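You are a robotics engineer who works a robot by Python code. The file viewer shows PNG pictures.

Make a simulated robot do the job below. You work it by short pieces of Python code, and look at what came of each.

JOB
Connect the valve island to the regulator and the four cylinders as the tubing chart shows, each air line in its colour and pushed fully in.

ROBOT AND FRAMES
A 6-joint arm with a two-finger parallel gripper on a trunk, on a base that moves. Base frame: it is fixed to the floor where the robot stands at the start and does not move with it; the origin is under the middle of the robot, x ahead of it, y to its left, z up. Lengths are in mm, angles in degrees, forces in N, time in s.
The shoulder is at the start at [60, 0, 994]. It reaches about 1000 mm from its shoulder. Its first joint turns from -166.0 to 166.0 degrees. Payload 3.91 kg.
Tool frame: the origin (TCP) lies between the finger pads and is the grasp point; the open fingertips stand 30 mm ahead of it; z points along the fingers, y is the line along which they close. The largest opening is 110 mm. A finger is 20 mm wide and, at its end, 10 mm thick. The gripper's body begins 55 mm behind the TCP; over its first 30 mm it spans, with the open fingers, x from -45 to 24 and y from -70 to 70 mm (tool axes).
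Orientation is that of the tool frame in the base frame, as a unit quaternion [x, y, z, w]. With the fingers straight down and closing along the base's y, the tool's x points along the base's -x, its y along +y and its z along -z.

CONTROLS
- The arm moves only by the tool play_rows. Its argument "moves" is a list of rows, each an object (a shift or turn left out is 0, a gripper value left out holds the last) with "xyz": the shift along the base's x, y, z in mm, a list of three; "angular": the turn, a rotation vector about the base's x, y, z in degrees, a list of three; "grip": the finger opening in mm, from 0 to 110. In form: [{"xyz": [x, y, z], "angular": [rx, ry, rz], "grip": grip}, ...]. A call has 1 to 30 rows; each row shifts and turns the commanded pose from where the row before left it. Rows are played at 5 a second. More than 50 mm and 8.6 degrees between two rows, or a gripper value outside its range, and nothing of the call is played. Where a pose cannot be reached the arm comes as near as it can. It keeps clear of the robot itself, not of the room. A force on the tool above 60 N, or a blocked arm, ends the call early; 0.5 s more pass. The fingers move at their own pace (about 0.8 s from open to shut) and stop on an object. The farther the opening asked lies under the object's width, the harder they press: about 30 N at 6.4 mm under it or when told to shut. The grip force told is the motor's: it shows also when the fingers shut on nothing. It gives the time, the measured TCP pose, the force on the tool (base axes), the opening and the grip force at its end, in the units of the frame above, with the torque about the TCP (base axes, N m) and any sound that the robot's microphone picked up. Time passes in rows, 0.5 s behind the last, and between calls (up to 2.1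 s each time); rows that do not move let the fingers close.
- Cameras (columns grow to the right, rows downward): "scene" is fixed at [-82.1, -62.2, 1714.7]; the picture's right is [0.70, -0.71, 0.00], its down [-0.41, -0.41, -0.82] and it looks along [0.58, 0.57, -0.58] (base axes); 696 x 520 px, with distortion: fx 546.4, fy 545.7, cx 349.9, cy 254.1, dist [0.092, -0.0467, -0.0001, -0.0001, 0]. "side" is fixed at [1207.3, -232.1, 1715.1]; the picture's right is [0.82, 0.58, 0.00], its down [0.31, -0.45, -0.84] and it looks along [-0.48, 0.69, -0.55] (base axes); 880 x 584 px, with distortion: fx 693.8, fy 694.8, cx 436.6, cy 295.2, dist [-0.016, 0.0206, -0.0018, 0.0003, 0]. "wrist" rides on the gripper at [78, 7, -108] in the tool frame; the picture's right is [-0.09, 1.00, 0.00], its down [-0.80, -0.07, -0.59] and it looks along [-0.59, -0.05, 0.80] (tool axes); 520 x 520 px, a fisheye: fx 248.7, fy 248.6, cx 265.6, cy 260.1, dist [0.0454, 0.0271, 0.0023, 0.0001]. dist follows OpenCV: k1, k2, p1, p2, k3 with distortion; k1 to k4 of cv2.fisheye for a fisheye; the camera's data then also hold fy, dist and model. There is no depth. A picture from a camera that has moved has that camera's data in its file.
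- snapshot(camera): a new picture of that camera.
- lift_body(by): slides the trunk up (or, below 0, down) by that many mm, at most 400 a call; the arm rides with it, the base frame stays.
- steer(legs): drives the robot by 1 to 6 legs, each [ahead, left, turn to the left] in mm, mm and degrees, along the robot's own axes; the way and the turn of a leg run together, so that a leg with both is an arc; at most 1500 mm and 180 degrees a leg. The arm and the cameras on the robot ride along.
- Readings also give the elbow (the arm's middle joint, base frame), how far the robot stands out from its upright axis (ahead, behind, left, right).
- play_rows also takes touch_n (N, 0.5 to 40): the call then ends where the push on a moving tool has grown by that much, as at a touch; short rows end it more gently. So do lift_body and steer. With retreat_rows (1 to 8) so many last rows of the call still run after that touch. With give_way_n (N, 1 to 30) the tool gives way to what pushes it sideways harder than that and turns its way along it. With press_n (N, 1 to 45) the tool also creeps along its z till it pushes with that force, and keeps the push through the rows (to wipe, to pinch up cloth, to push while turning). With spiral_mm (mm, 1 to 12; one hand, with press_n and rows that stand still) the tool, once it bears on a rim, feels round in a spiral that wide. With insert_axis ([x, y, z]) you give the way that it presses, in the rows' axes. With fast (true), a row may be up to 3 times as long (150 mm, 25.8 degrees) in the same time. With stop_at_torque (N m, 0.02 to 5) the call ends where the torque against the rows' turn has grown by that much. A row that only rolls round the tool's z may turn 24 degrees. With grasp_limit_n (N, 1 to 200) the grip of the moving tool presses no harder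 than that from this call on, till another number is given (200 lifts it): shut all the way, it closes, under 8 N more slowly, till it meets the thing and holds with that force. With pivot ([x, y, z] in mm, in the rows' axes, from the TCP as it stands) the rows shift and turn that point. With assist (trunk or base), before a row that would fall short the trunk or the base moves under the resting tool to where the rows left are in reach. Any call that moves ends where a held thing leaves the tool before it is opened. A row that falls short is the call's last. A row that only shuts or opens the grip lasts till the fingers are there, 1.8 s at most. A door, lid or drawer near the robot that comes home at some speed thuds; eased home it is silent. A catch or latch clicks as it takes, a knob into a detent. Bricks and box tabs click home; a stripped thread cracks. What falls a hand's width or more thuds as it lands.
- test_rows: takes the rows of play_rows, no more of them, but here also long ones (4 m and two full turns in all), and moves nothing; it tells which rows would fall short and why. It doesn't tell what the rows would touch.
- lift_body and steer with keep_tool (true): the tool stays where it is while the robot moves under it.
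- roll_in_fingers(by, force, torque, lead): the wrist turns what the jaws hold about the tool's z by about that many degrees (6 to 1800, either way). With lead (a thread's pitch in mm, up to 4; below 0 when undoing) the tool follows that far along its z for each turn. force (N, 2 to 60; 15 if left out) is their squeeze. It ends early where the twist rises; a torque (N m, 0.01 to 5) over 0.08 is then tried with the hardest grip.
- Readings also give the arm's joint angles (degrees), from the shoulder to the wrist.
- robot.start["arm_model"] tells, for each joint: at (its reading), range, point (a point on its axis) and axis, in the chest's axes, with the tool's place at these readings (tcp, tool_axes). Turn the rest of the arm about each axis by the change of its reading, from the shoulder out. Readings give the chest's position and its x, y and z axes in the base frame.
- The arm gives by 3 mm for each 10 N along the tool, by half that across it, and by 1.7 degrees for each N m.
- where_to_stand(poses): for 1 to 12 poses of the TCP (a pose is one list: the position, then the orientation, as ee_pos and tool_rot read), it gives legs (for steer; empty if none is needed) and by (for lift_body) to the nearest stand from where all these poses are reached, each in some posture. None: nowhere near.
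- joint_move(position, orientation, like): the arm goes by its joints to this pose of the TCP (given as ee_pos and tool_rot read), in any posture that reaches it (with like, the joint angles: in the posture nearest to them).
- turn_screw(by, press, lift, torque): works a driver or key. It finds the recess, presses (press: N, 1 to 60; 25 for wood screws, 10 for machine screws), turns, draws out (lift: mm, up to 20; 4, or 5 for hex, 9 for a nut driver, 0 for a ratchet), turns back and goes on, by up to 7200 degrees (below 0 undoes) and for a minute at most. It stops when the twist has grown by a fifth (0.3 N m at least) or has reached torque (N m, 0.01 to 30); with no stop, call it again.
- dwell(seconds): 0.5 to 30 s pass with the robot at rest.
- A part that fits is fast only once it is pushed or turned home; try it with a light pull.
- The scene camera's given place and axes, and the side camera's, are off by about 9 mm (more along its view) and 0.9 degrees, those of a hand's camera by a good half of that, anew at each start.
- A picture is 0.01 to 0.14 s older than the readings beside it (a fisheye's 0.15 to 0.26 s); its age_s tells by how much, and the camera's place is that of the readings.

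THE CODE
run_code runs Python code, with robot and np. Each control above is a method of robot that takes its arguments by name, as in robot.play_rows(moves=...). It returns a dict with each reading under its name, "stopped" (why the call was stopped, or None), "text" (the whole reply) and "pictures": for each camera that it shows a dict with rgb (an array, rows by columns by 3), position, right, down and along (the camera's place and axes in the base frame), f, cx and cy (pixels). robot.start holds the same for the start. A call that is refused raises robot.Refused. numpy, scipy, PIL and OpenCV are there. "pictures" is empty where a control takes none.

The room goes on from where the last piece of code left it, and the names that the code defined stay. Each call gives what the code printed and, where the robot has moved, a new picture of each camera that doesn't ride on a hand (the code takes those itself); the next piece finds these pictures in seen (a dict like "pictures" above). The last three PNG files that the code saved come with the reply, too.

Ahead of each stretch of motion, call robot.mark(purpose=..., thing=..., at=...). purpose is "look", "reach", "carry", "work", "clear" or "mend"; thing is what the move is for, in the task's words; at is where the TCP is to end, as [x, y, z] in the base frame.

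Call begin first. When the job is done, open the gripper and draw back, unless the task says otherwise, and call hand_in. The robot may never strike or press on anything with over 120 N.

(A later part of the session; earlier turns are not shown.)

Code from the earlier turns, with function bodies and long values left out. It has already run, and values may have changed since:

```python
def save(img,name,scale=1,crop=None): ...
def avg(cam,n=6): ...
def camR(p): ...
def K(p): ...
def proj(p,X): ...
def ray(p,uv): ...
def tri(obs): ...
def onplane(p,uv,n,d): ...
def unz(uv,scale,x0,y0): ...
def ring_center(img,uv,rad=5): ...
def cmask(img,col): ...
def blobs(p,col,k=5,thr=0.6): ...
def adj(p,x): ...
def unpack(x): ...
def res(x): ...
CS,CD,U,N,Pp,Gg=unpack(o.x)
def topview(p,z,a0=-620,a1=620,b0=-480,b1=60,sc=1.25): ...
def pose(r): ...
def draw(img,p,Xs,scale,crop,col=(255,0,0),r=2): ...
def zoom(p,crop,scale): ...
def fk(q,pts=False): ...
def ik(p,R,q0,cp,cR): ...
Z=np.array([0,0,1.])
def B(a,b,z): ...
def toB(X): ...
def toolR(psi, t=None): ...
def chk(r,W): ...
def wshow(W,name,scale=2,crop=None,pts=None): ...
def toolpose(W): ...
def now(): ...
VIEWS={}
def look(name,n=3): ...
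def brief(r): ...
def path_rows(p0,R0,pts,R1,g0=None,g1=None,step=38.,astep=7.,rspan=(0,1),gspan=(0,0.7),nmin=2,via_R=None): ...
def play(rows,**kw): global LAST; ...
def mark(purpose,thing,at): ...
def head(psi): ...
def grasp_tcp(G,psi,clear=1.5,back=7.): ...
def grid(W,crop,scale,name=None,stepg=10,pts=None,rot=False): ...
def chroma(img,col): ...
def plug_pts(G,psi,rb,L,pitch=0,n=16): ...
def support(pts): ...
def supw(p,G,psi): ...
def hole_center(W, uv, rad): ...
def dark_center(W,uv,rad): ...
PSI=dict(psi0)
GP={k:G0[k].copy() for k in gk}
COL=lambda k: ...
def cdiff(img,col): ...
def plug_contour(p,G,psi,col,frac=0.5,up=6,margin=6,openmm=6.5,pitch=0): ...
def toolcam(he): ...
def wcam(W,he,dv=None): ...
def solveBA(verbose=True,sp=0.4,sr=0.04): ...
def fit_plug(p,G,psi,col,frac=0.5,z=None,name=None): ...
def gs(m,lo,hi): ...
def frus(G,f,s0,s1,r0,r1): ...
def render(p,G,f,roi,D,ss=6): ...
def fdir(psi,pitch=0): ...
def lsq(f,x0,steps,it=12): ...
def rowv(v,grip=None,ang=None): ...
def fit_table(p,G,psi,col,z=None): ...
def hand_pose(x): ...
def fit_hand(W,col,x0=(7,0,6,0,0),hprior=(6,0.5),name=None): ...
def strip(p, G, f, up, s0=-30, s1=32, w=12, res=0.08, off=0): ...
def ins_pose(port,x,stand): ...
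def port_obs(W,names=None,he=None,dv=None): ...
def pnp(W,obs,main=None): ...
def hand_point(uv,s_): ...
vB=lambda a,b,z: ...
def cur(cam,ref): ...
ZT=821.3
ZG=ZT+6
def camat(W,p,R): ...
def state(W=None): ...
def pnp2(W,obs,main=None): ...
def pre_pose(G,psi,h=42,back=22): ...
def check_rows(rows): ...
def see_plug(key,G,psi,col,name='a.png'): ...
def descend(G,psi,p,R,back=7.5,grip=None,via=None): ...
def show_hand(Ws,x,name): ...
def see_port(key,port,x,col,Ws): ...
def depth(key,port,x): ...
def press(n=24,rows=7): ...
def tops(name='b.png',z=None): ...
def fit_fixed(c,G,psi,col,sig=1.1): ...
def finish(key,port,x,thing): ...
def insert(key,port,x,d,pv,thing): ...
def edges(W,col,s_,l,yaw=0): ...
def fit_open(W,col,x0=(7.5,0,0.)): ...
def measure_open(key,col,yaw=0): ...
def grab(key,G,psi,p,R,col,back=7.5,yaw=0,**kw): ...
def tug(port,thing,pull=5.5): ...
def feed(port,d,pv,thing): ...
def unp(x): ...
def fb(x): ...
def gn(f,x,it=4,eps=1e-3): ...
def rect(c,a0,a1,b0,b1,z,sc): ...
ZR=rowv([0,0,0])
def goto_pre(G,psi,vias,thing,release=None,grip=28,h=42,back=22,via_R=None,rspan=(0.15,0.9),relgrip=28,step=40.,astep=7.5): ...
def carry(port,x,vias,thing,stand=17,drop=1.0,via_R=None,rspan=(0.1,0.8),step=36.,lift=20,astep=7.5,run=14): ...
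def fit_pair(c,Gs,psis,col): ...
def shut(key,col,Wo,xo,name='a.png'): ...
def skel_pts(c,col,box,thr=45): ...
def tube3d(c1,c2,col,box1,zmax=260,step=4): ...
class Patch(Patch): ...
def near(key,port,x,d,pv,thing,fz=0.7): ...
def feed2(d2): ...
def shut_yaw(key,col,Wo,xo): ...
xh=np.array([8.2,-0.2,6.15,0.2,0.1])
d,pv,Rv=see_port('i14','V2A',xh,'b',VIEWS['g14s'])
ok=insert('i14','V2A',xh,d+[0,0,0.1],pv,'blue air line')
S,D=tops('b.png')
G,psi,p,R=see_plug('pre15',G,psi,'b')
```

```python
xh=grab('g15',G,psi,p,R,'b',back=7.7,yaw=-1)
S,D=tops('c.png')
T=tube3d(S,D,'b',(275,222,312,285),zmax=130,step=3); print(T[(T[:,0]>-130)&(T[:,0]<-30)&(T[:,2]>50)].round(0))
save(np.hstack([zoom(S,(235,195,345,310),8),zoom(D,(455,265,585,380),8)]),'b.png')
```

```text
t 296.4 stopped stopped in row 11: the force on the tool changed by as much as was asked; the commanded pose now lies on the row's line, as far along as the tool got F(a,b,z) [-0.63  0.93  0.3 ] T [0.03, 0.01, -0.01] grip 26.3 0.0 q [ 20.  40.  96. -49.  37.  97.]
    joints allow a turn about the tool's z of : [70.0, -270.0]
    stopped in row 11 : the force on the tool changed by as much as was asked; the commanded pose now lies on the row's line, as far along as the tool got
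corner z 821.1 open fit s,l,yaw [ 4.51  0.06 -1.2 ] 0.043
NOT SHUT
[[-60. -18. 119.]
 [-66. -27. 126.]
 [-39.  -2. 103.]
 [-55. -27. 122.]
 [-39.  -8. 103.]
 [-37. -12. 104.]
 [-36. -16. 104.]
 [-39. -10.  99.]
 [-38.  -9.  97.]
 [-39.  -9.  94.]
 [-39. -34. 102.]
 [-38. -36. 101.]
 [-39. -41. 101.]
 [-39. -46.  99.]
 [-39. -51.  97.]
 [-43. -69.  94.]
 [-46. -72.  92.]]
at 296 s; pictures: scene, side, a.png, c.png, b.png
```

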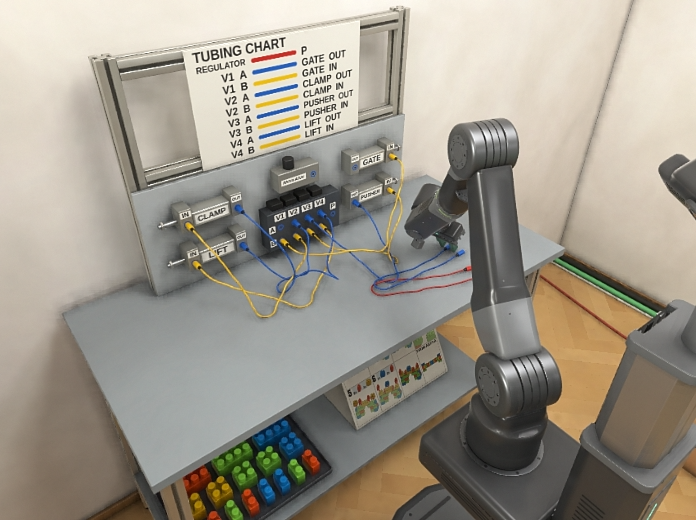

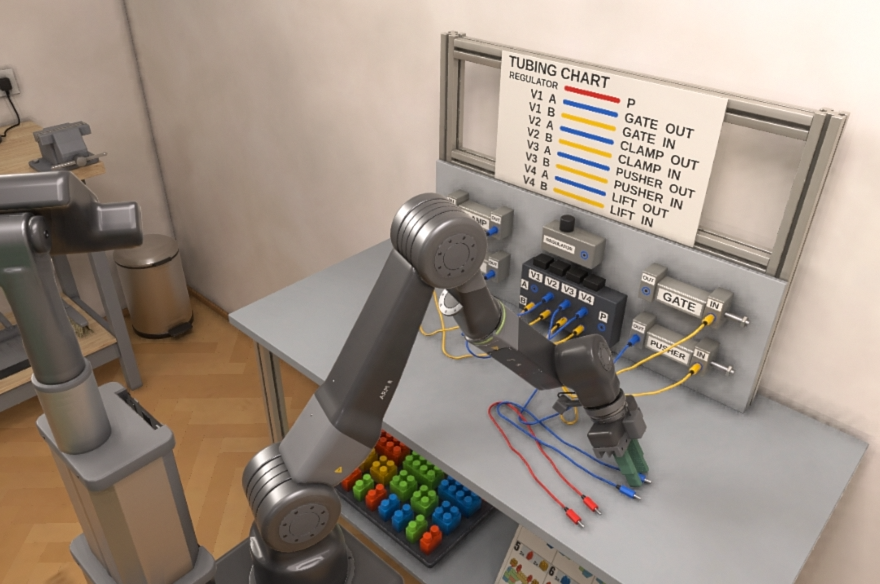

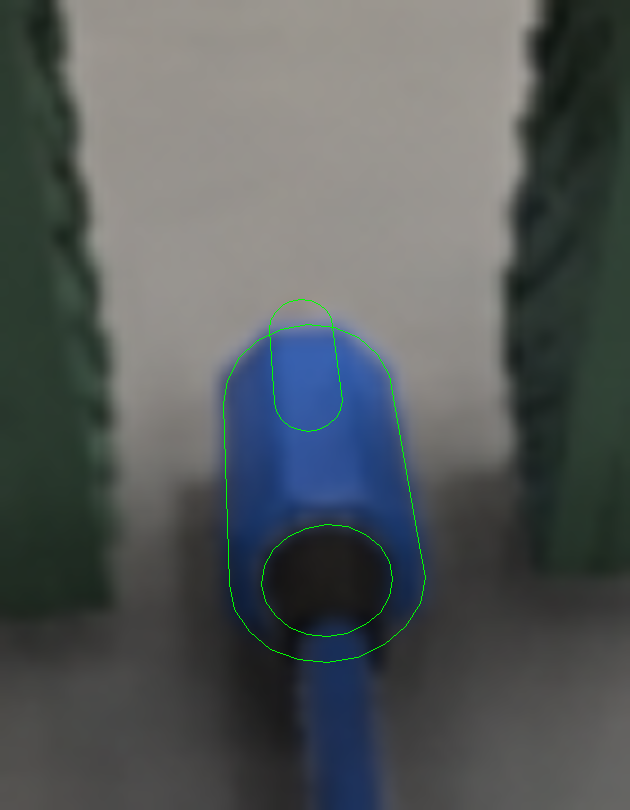

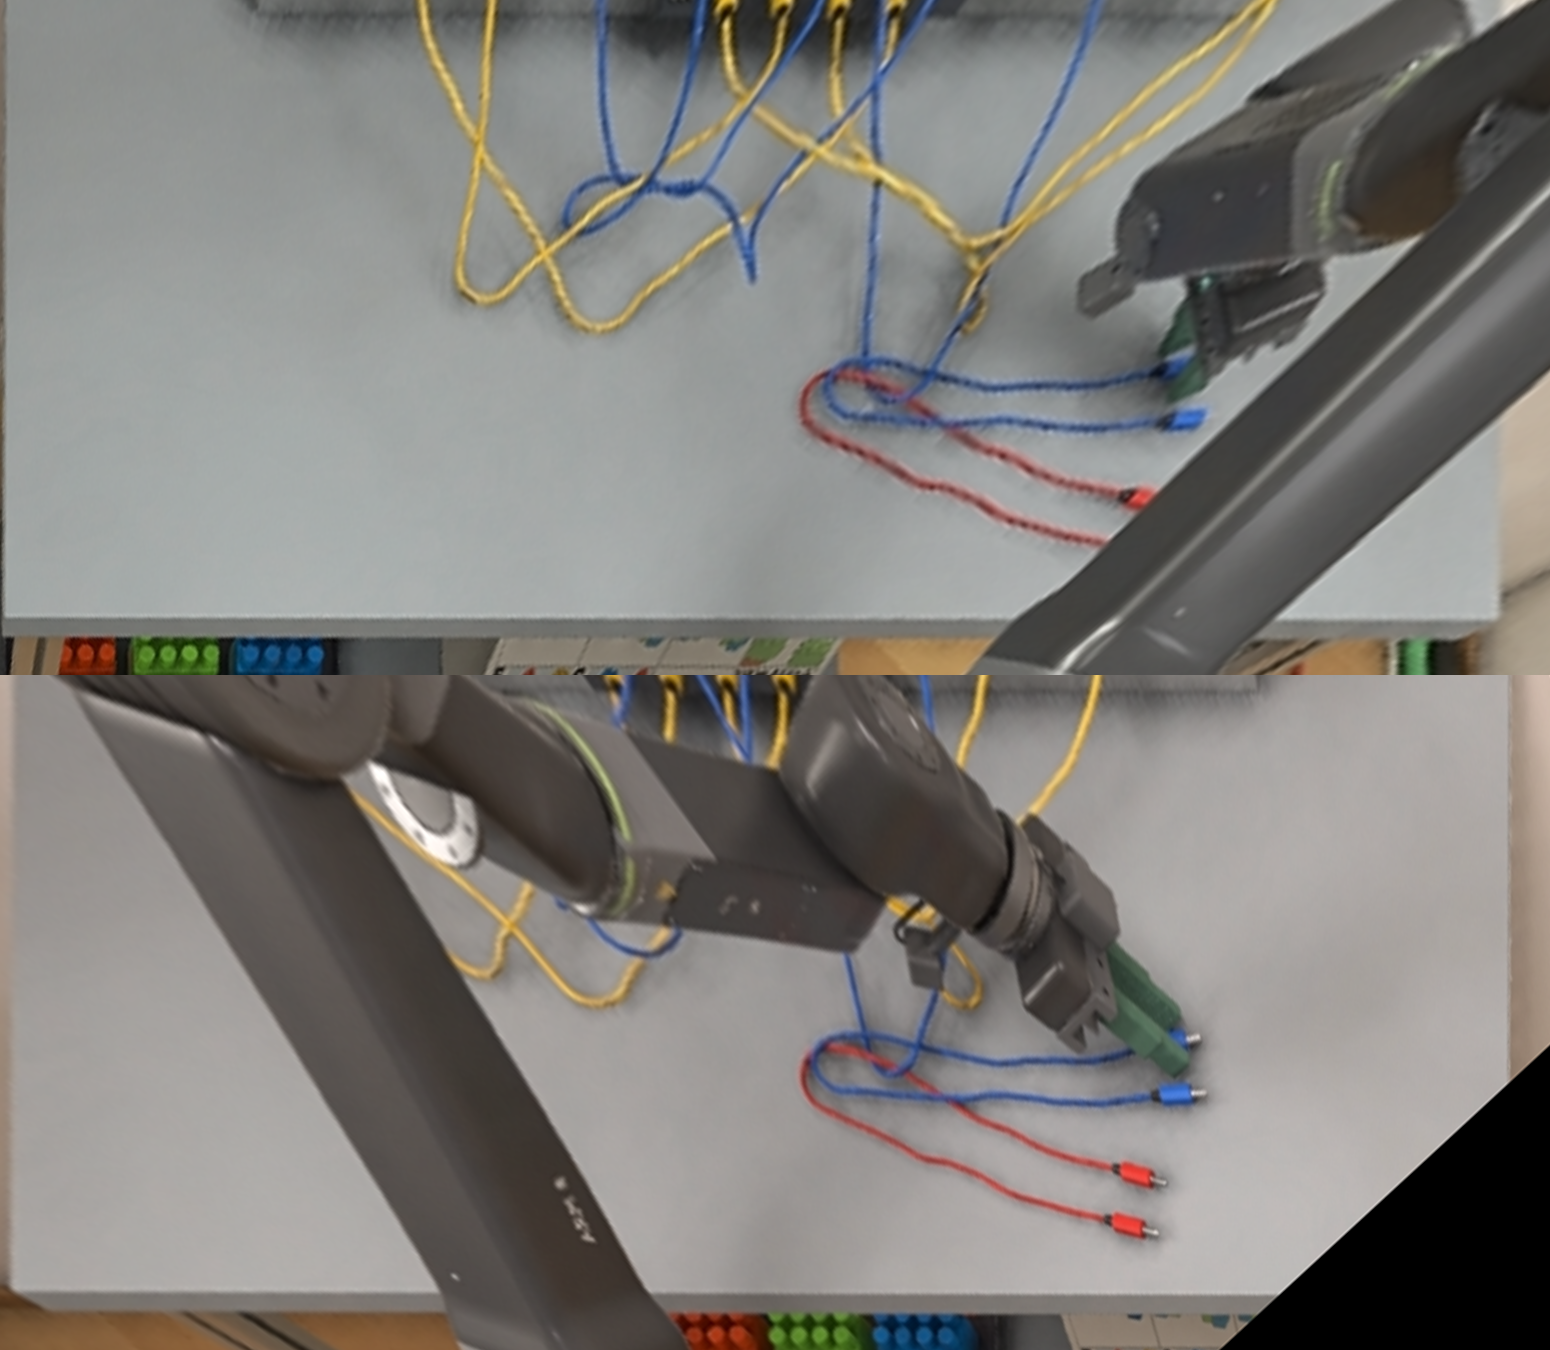

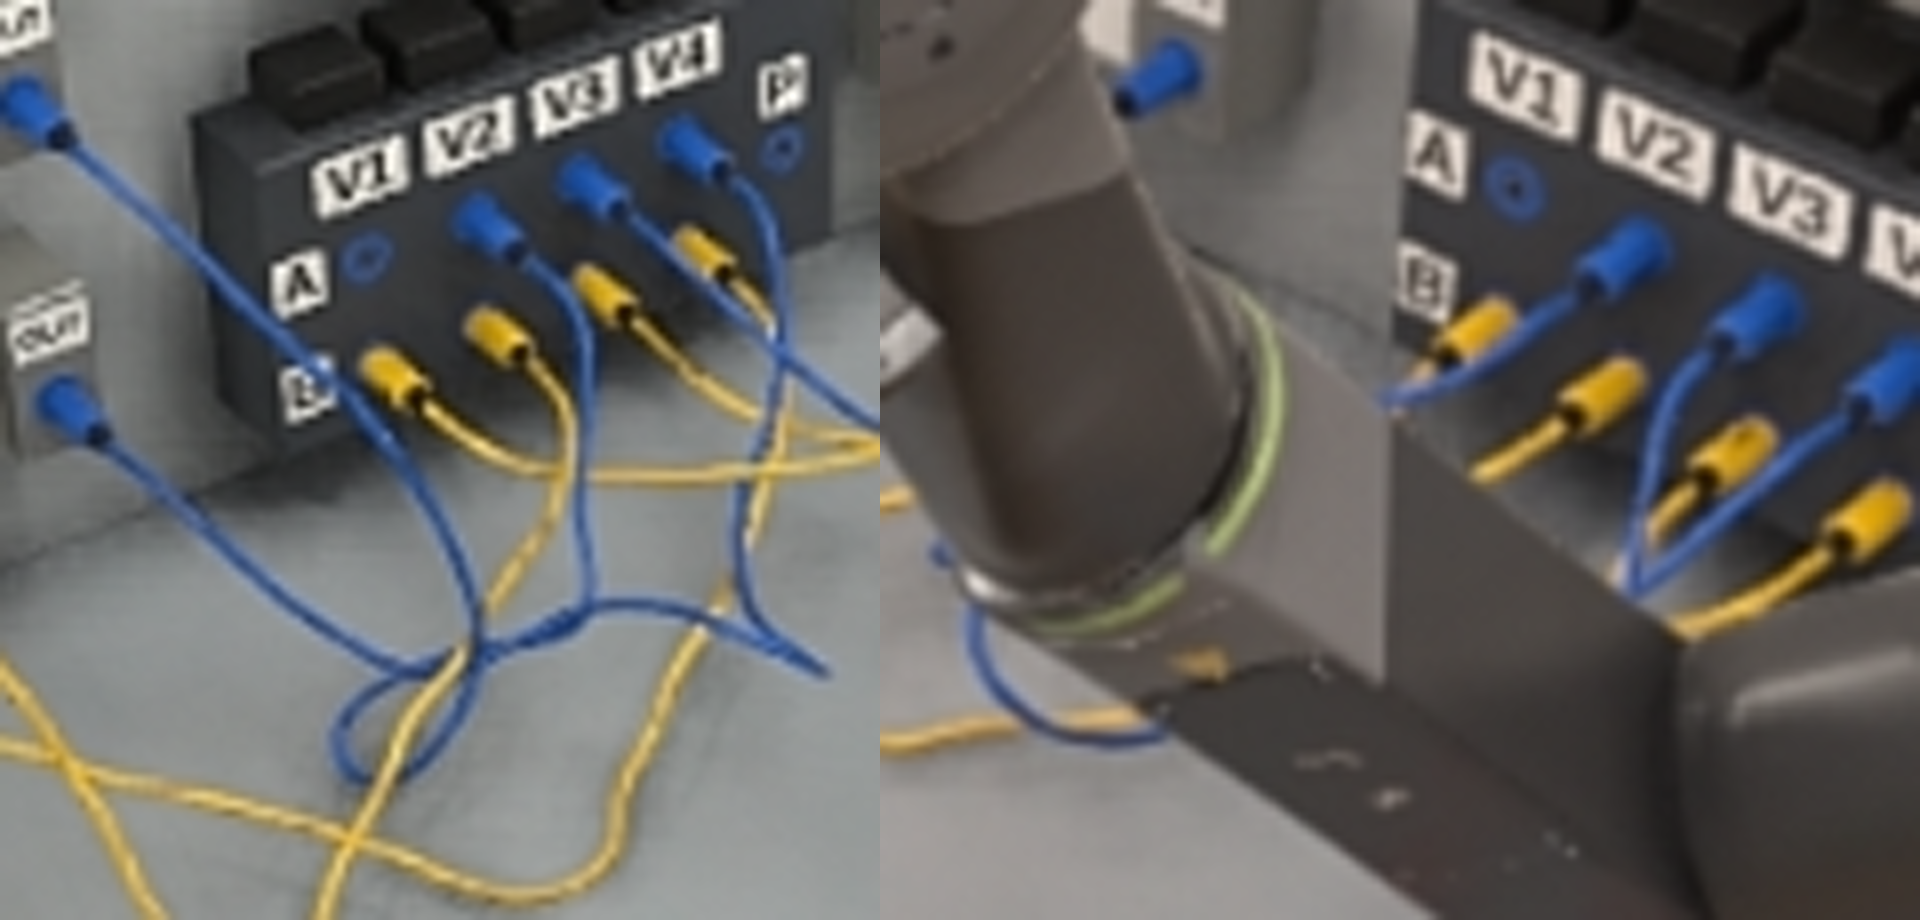

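```python
p,R=state(); f=head(psi)
mark('reach','blue air line (for V1 A)',p-3*f)
play([rowv(-2.1*f+0.3*Z),rowv(-1.3*f-0.3*Z),ZR])
Wo,xo=measure_open('g15','b')
xh=None
if 5.6<xo[0]<10.8: xh=shut('g15','b',Wo,xo)
```

```text
t 297.0 stopped None F(a,b,z) [1.47 1.1  2.2 ] T [-0.02, -0.08, 0.03] grip 26.3 0.2 q [ 20.  40.  96. -49.  37.  98.]
    joints allow a turn about the tool's z of : [70.0, -270.0]
corner z 821.1 open fit s,l,yaw [ 6.95  0.54 -1.05] 0.044
t 297.8 stopped None F(a,b,z) [ 0.66 -1.22  3.  ] T [-0.04, -0.01, 0.01] grip 11.3 29.6 q [ 19.  40.  96. -50.  37.  99.]
    mean force : [0.61, -0.82, 3.14]
    joints allow a turn about the tool's z of : [70.0, -270.0]
edges [11.81 10.75] [12.14 10.86] in hand [ 6.95 -0.2   6.37  0.2   0.13]
at 298 s; pictures: scene, side, a.png
```

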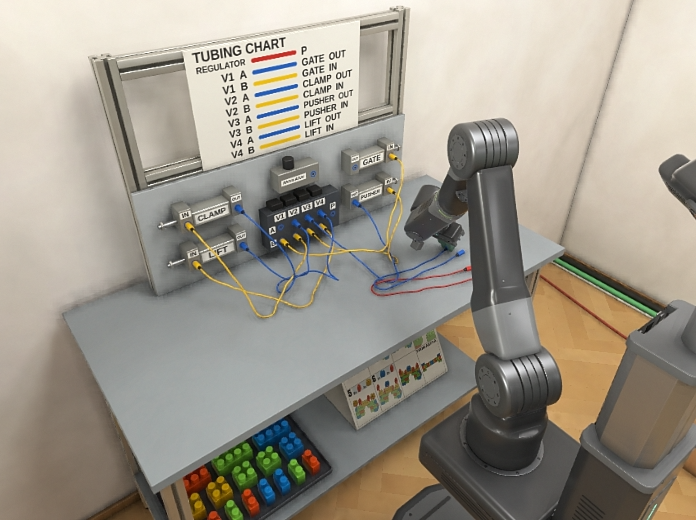

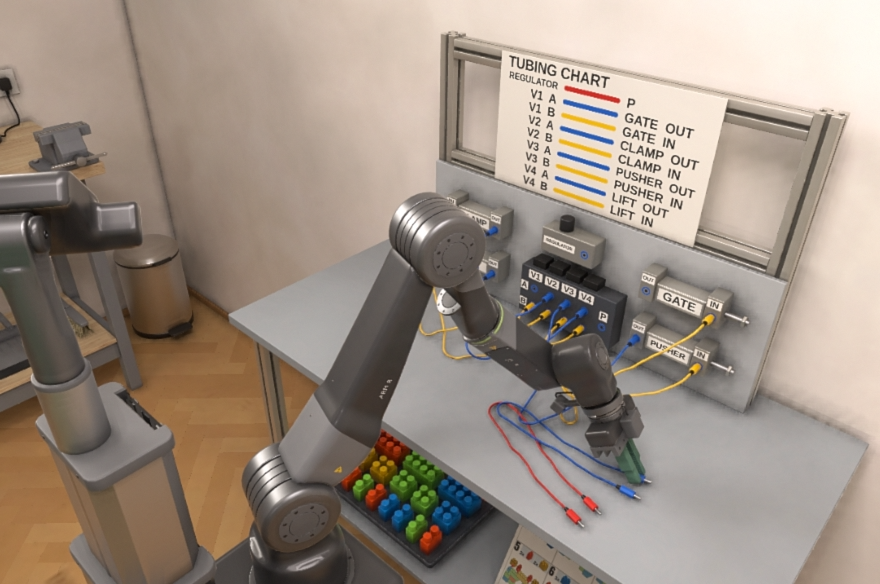

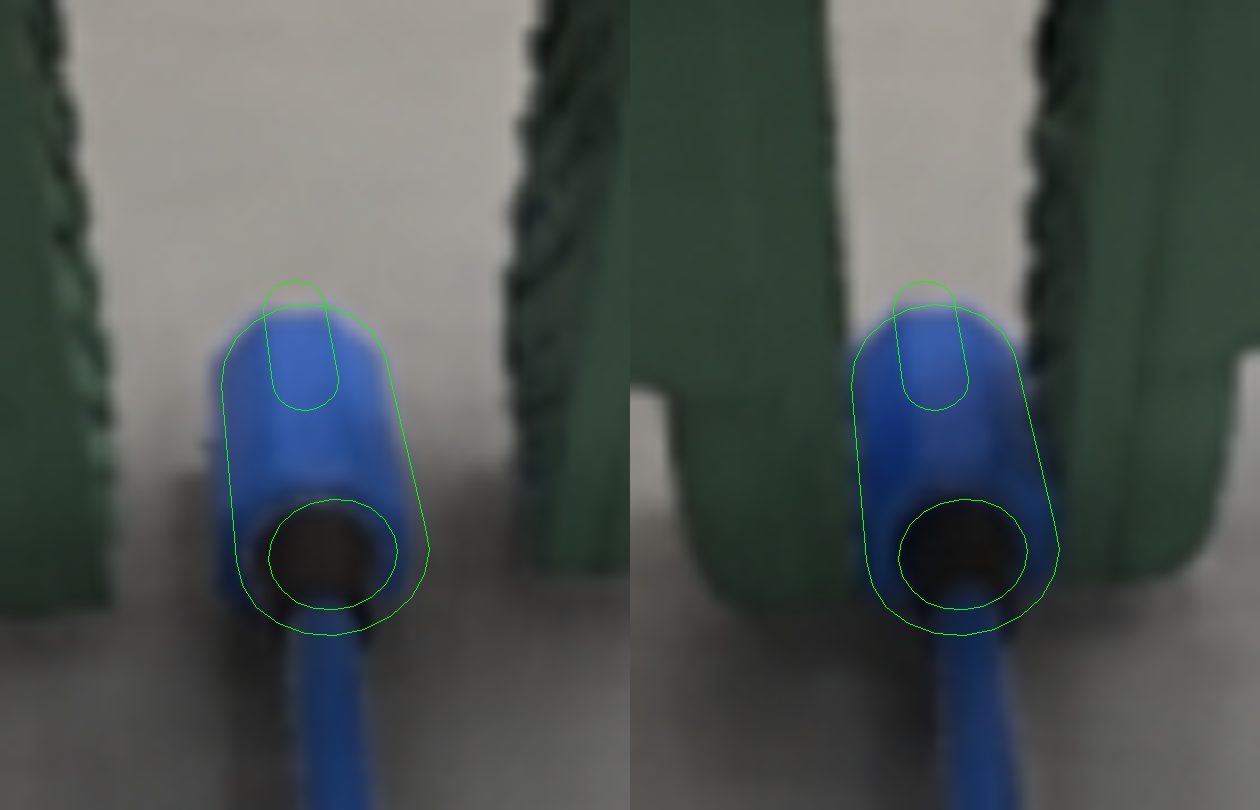

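```python
carry('V1A',xh,[(290,-226,ZT+92),(200,-192,ZT+178),(70,-152,ZT+188),(-42,-108,ZT+166),(-80,-78,ZT+126)],'blue air line',step=36,lift=20,rspan=(0.08,0.7))
d,pv,Rv=see_port('i15','V1A',xh,'b',VIEWS['g15s'])
S,D=tops('c.png')
```

```text
t 302.5 stopped None F(a,b,z) [ 0.5  -0.74  0.1 ] T [0.0, 0.01, -0.02] grip 11.3 30.2 q [-14.  39.  74. -13.  38.  23.]
    mean force : [0.13, 0.22, -0.52]
    joints allow a turn about the tool's z of : [150.0, -190.0]
pnp [-0.41  0.57  1.49  0.04 -0.06  0.02] {'GATE OUT': [-0.2, 0.1], 'P': [0.2, 0.2], 'V1A': [0.0, -0.0]} 
tip to hole [ 1.46 17.1  -0.9 ] axis yaw,pitch [ 0.26 -0.03] edges then/now [12.14 10.86] [12.32 10.7 ]
at 305 s; pictures: scene, side, a.png, b.png, c.png
```

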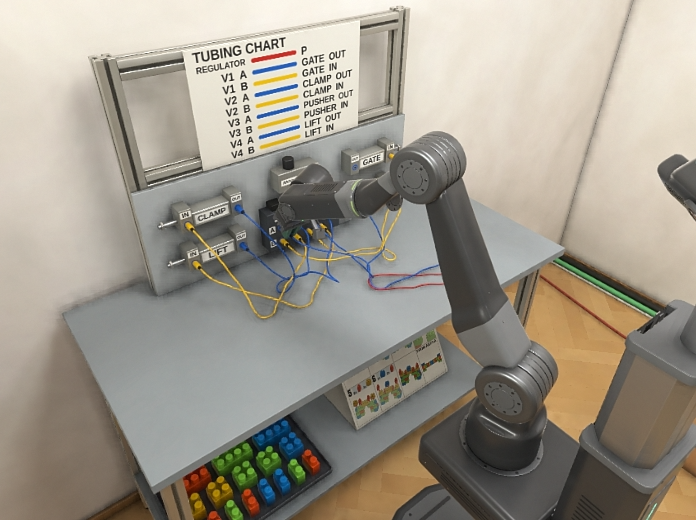

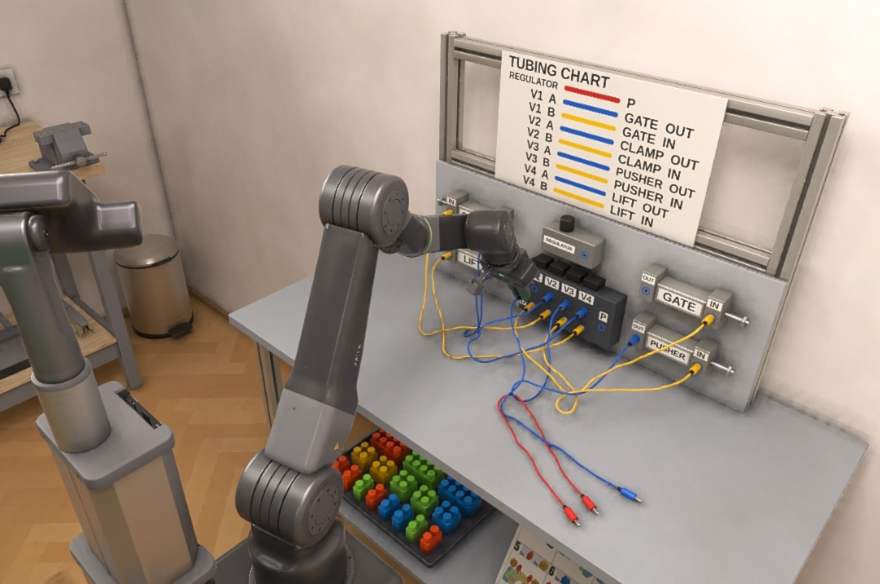

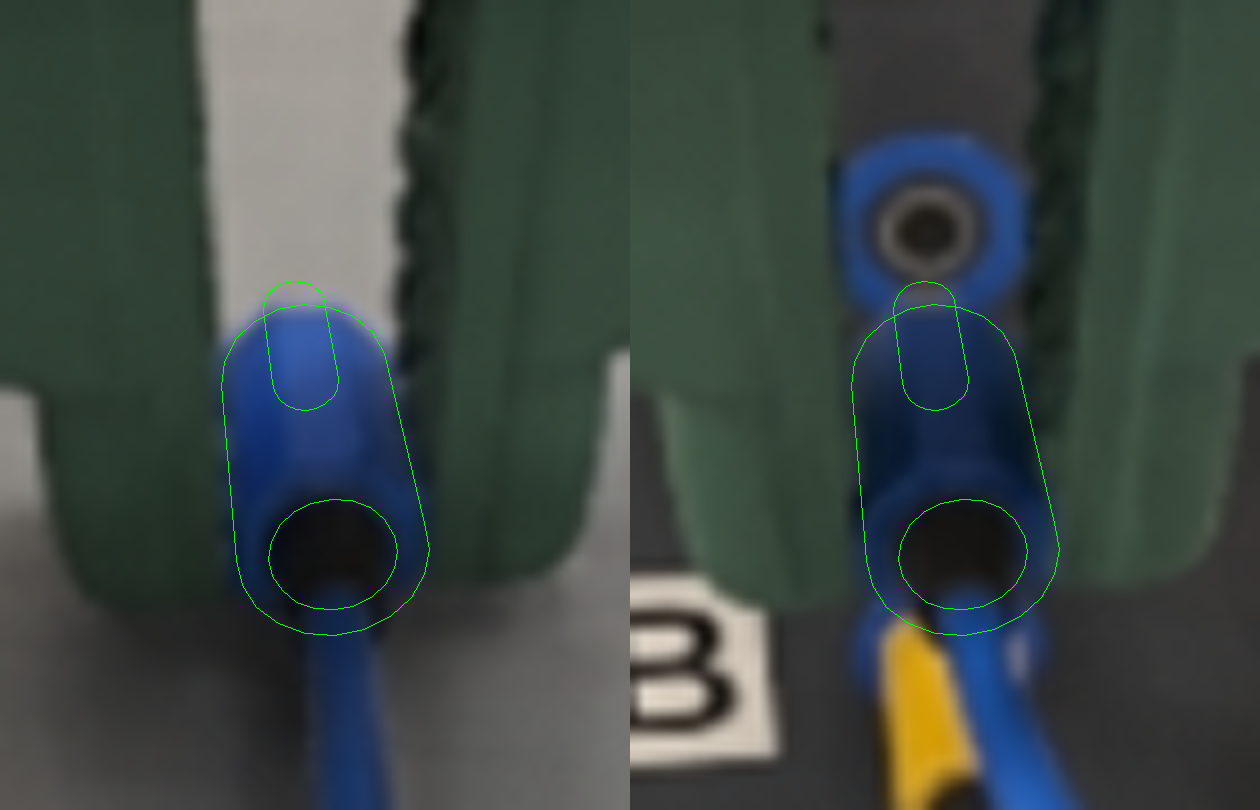

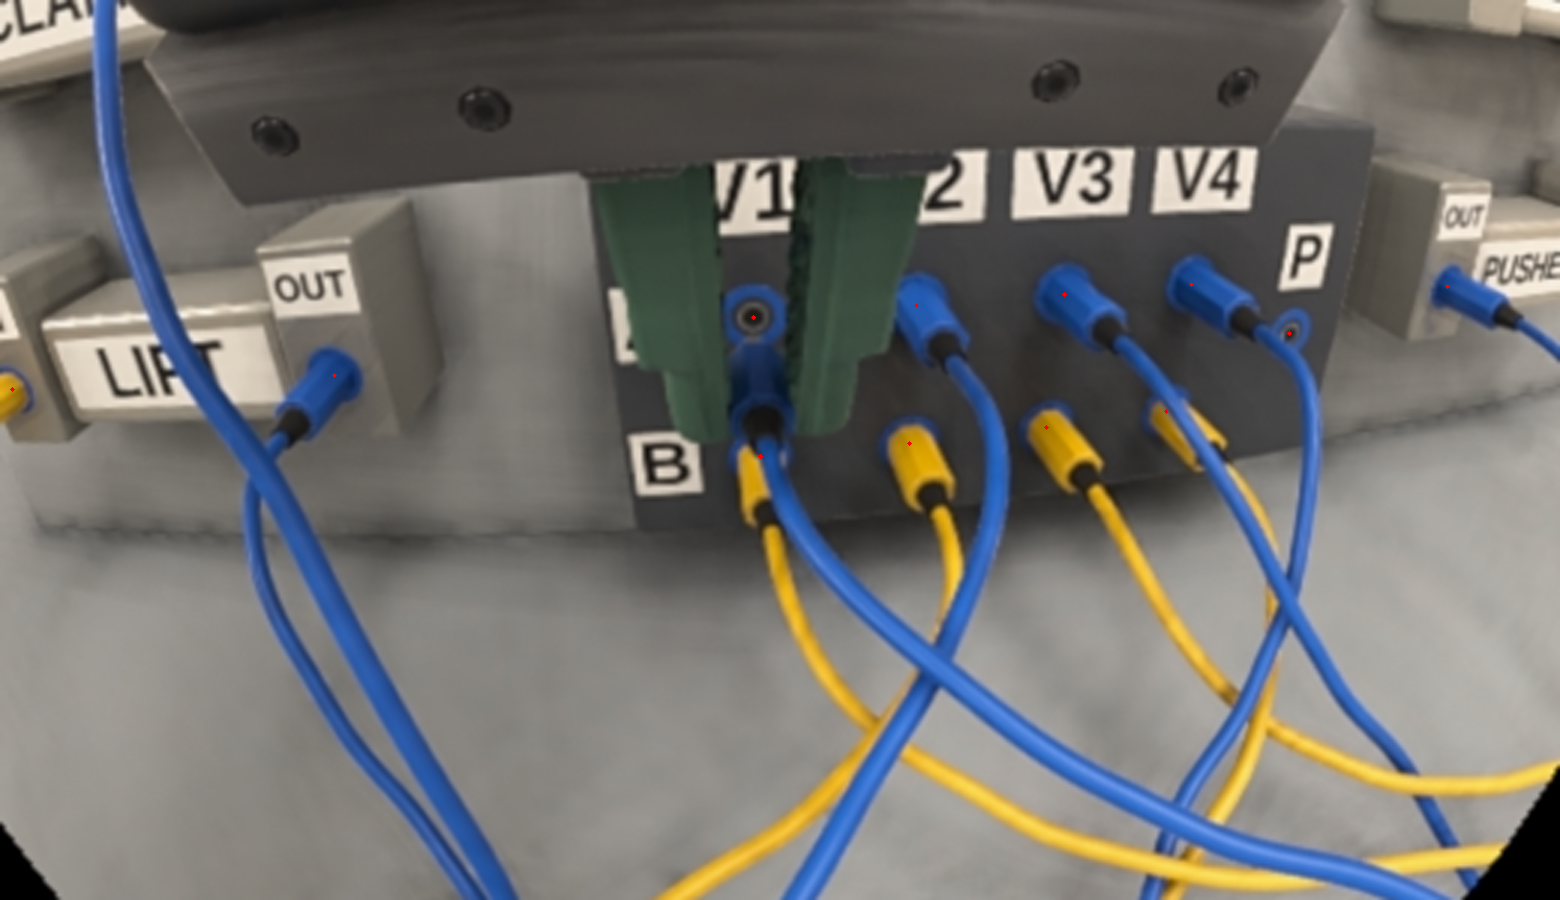

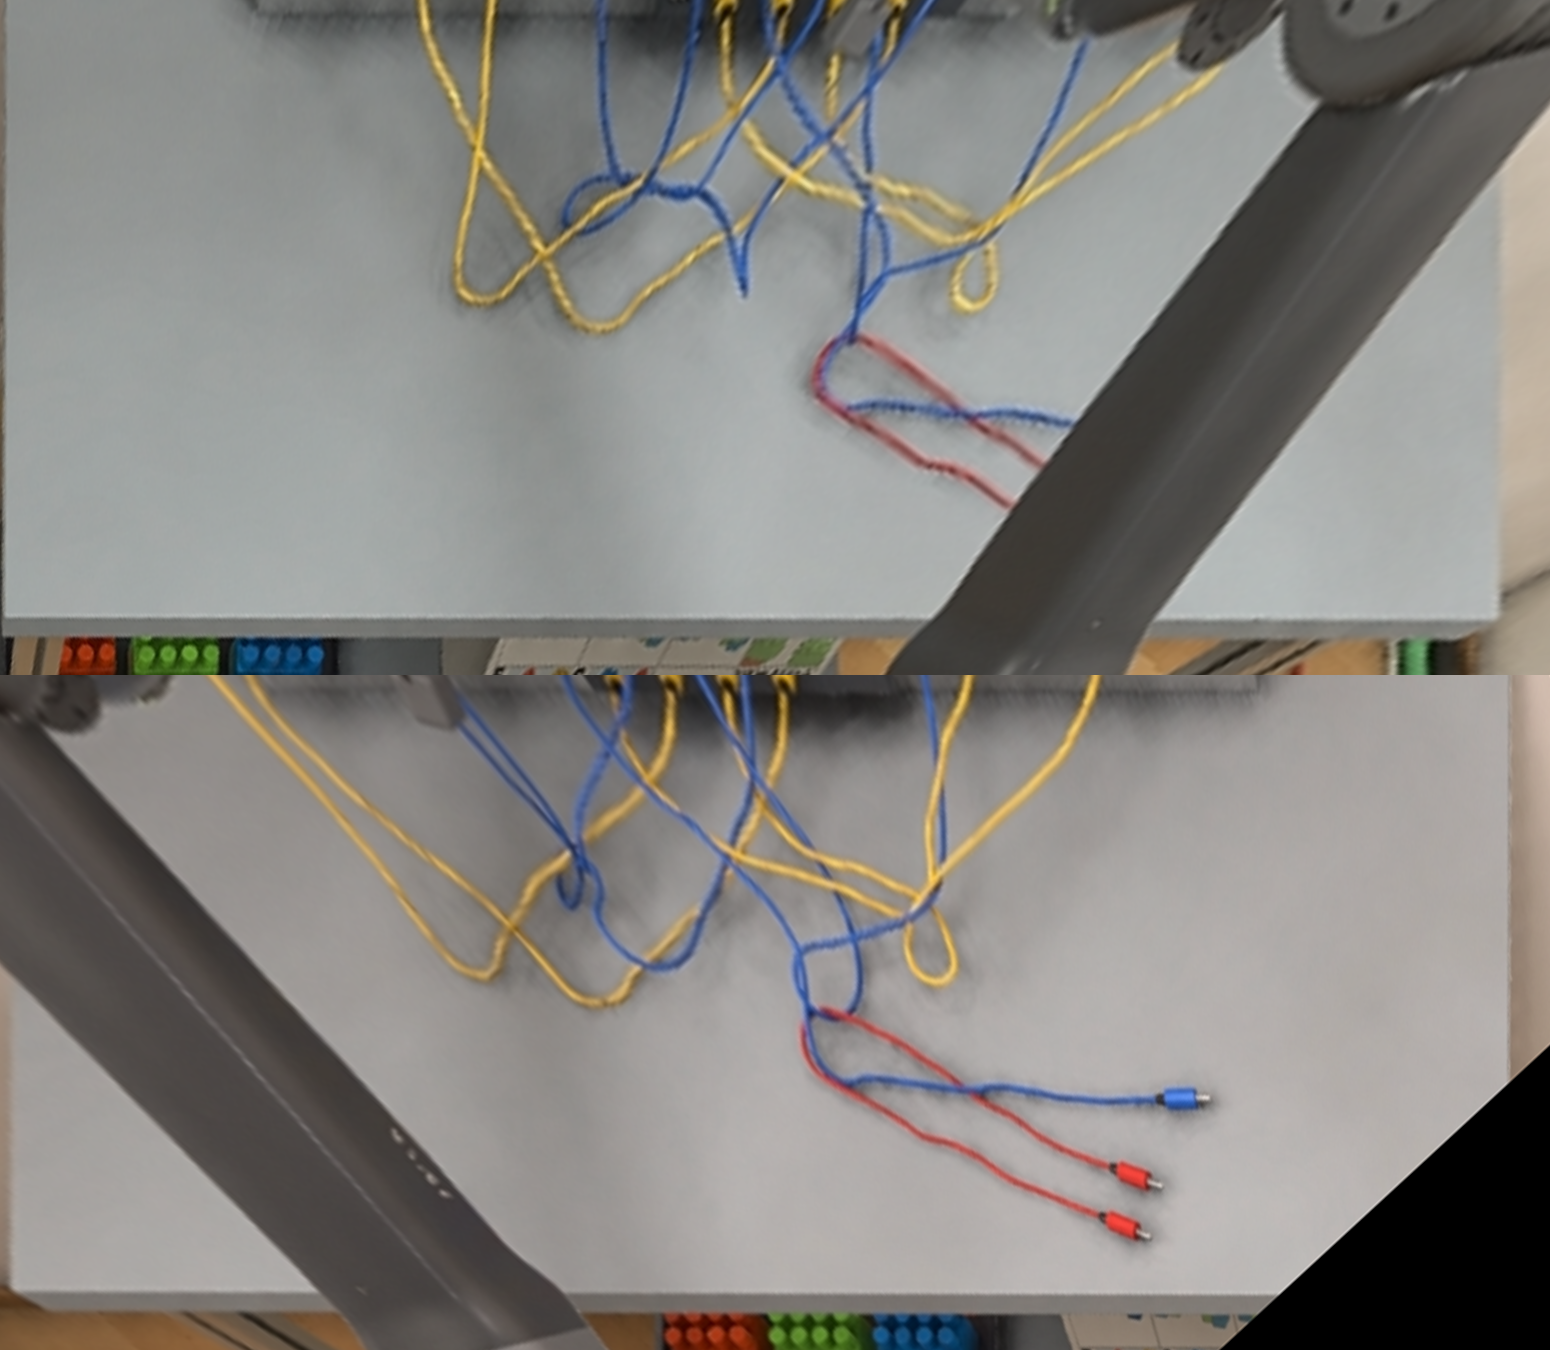

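```python
d,pv,Rv=see_port('i15','V1A',xh,'b',VIEWS['g15s'])
ok=insert('i15','V1A',xh,d+[0,0,0.2],pv,'blue air line'); print(ok)
S,D=tops('b.png')
for nm,g,ps,col in (('Ra',B(287,-342,ZG),-112,'r'),('Rb',B(278,-383,ZG),-114,'r'),('B4b',B(325,-282,ZG),-90,'b')):
    b=fit_fixed(D,g,ps,col); print(nm,toB(b[0]),b[1:]); GP[nm]=b[0]; PSI[nm]=b[1]
```

```text
pnp [-0.41  0.55  1.39  0.04 -0.06  0.02] {'GATE OUT': [-0.2, 0.1], 'P': [0.3, 0.2], 'V1A': [-0.0, -0.0]} 
tip to hole [ 1.45 17.12 -0.79] axis yaw,pitch [ 0.27 -0.04] edges then/now [12.14 10.86] [12.23 10.65]
t 308.7 stopped stopped in row 7: the force on the tool changed by as much as was asked; the commanded pose now lies on the row's line, as far along as the tool got F(a,b,z) [ 0.86 -3.52 -0.3 ] T [-0.08, -0.01, -0.03] grip 11.3 30.1 q [-14.  41.  70. -12.  39.  22.]
    joints allow a turn about the tool's z of : [150.0, -190.0]
    stopped in row 7 : the force on the tool changed by as much as was asked; the commanded pose now lies on the row's line, as far along as the tool got
   tip vs hole [ 1.12 -0.94 -1.34] ['P']
NOT ENTERED
False
Ra [ 288.28 -344.1   827.3 ] (-111.60400223839824, 0.028198474806639482)
Rb [ 276.89 -382.42  827.3 ] (-115.4352025056224, 0.02933353645649567)
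B4b [ 325.83 -282.62  827.3 ] (-88.69359839986437, 0.020435982575498994)
at 311 s; pictures: scene, side, a.png, b.png
```

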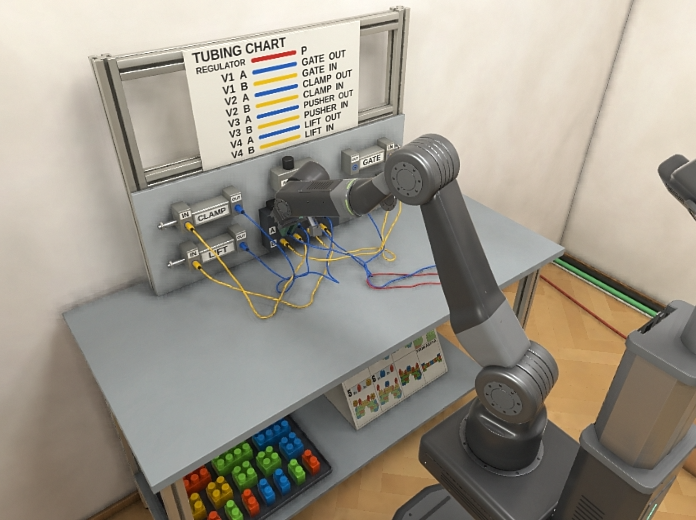

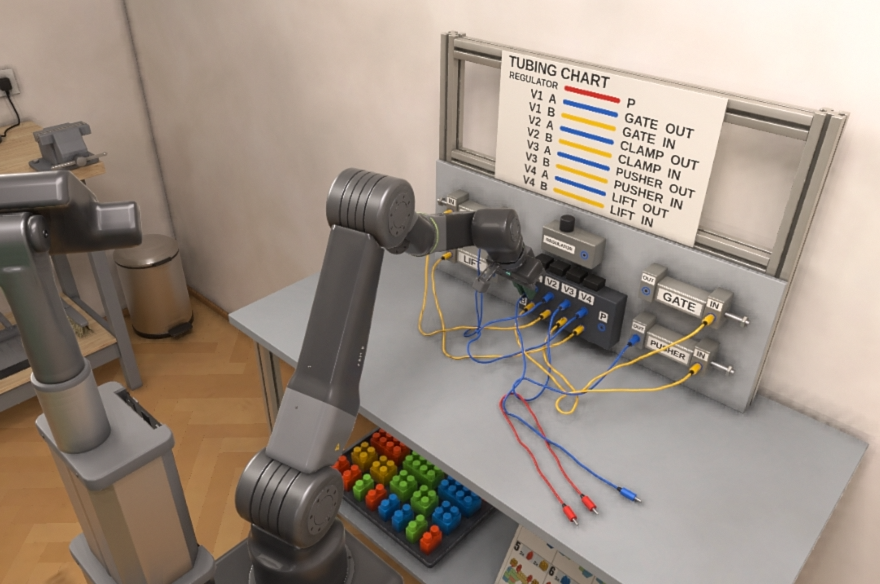

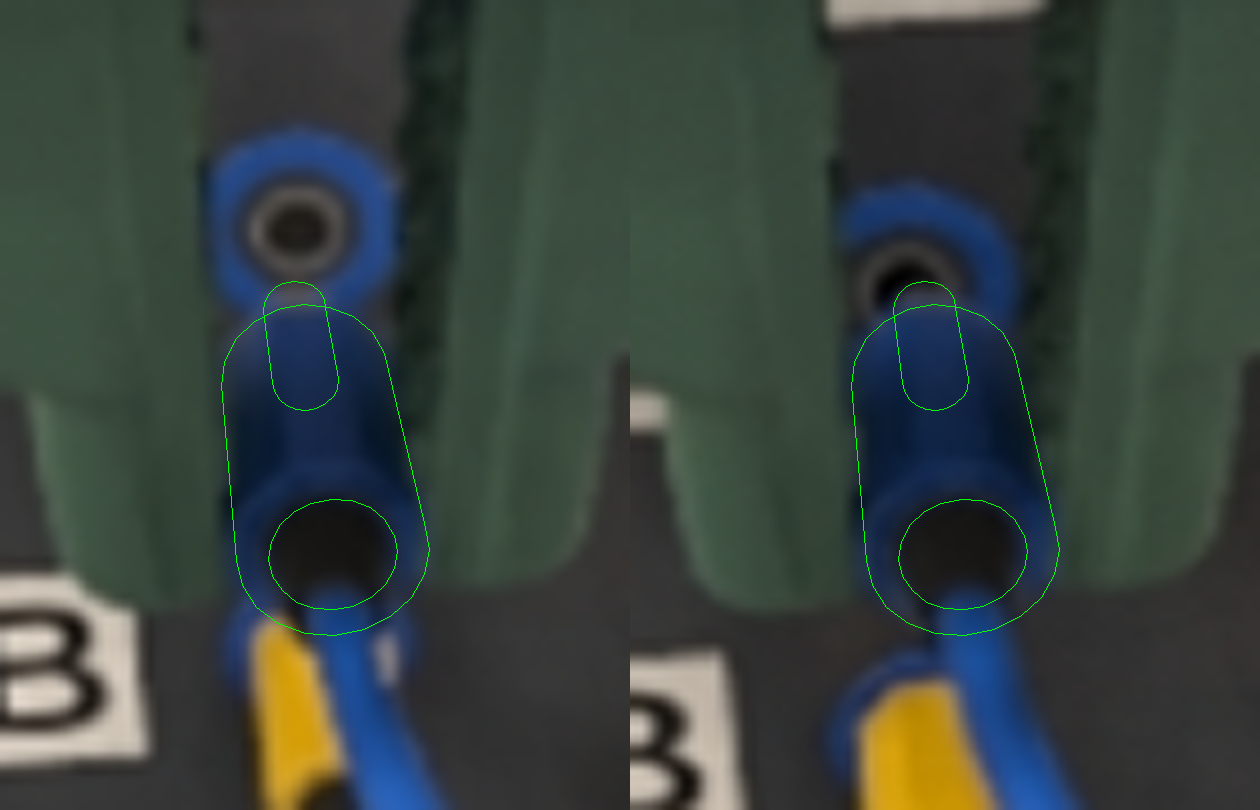

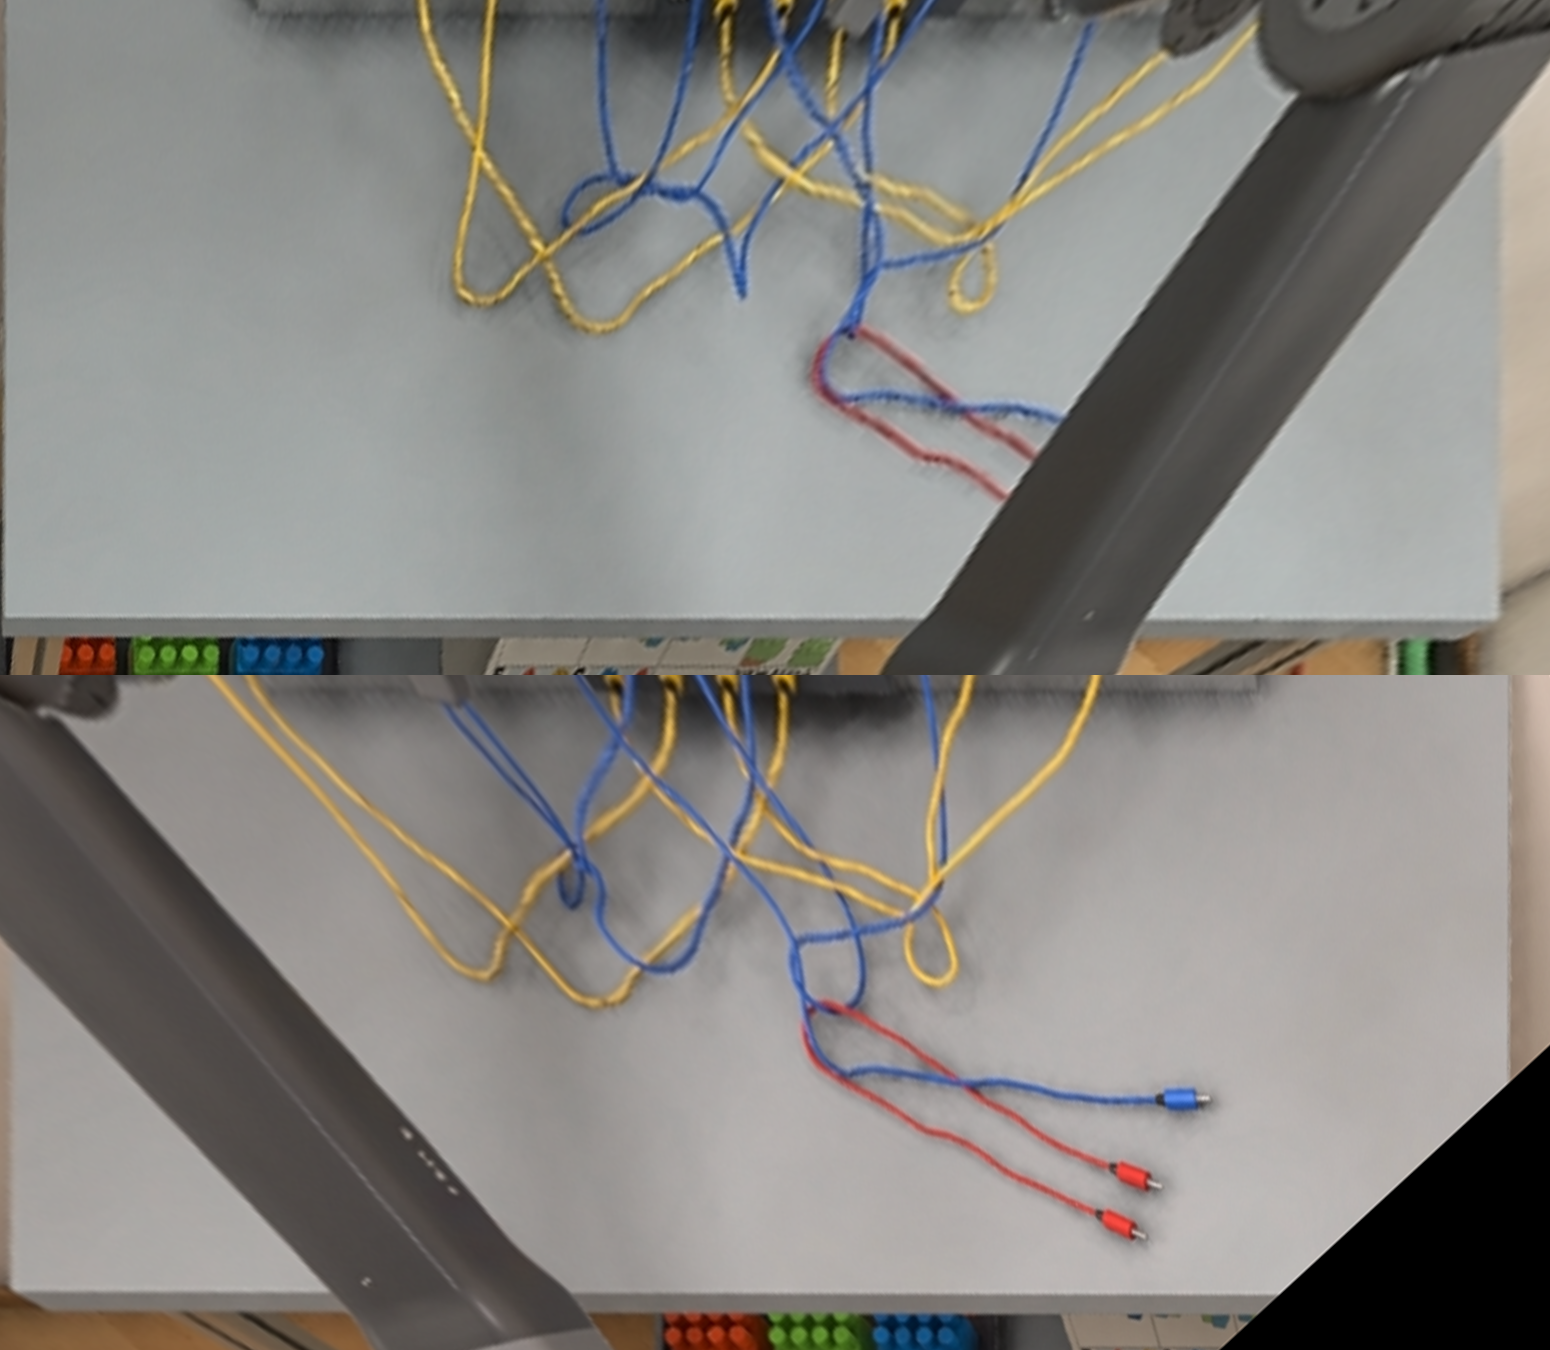

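```python
p,R=state(); mark('work','push blue air line into V1A',p+vB(-1.2,12,1.8))
play([rowv(vB(-0.5,-1.6,0.8)),rowv(vB(-0.7,0,1.0)),rowv(0.8*N)]+[rowv(2*N)]*6,touch_n=8)
print(finish('i15','V1A',xh,'blue air line'))
```

```text
t 316.1 stopped stopped in row 9: the force on the tool changed by as much as was asked; the commanded pose now lies on the row's line, as far along as the tool got F(a,b,z) [ 1.24  0.57 -0.7 ] T [-0.04, -0.04, -0.03] grip 11.3 30.2 q [-14.  41.  69. -12.  40.  22.]
    joints allow a turn about the tool's z of : [150.0, -190.0]
    stopped in row 9 : the force on the tool changed by as much as was asked; the commanded pose now lies on the row's line, as far along as the tool got
   tip vs hole [ 0.57  6.72 -0.25] ['P']
t 317.7 stopped None F(a,b,z) [  2.07 -21.92  -0.4 ] T [-0.56, 0.0, -0.04] grip 11.3 29.9 q [-14.  43.  66. -11.  42.  20.]
    mean force : [0.33, -14.39, 0.18]
    joints allow a turn about the tool's z of : [150.0, -190.0]
    heard : snap
   tip vs hole [-0.09 10.89  0.25] ['P']
t 319.0 stopped None F(a,b,z) [ 2.36  7.37 -1.5 ] T [0.15, -0.05, -0.03] grip 11.3 29.9 q [-14.  42.  68. -12.  39.  22.]
    mean force : [1.49, 4.96, -0.62]
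    joints allow a turn about the tool's z of : [150.0, -190.0]
   tip vs hole [ 0.12 10.9   0.26] ['P']
True
at 319 s; pictures: scene, side, a.png
```

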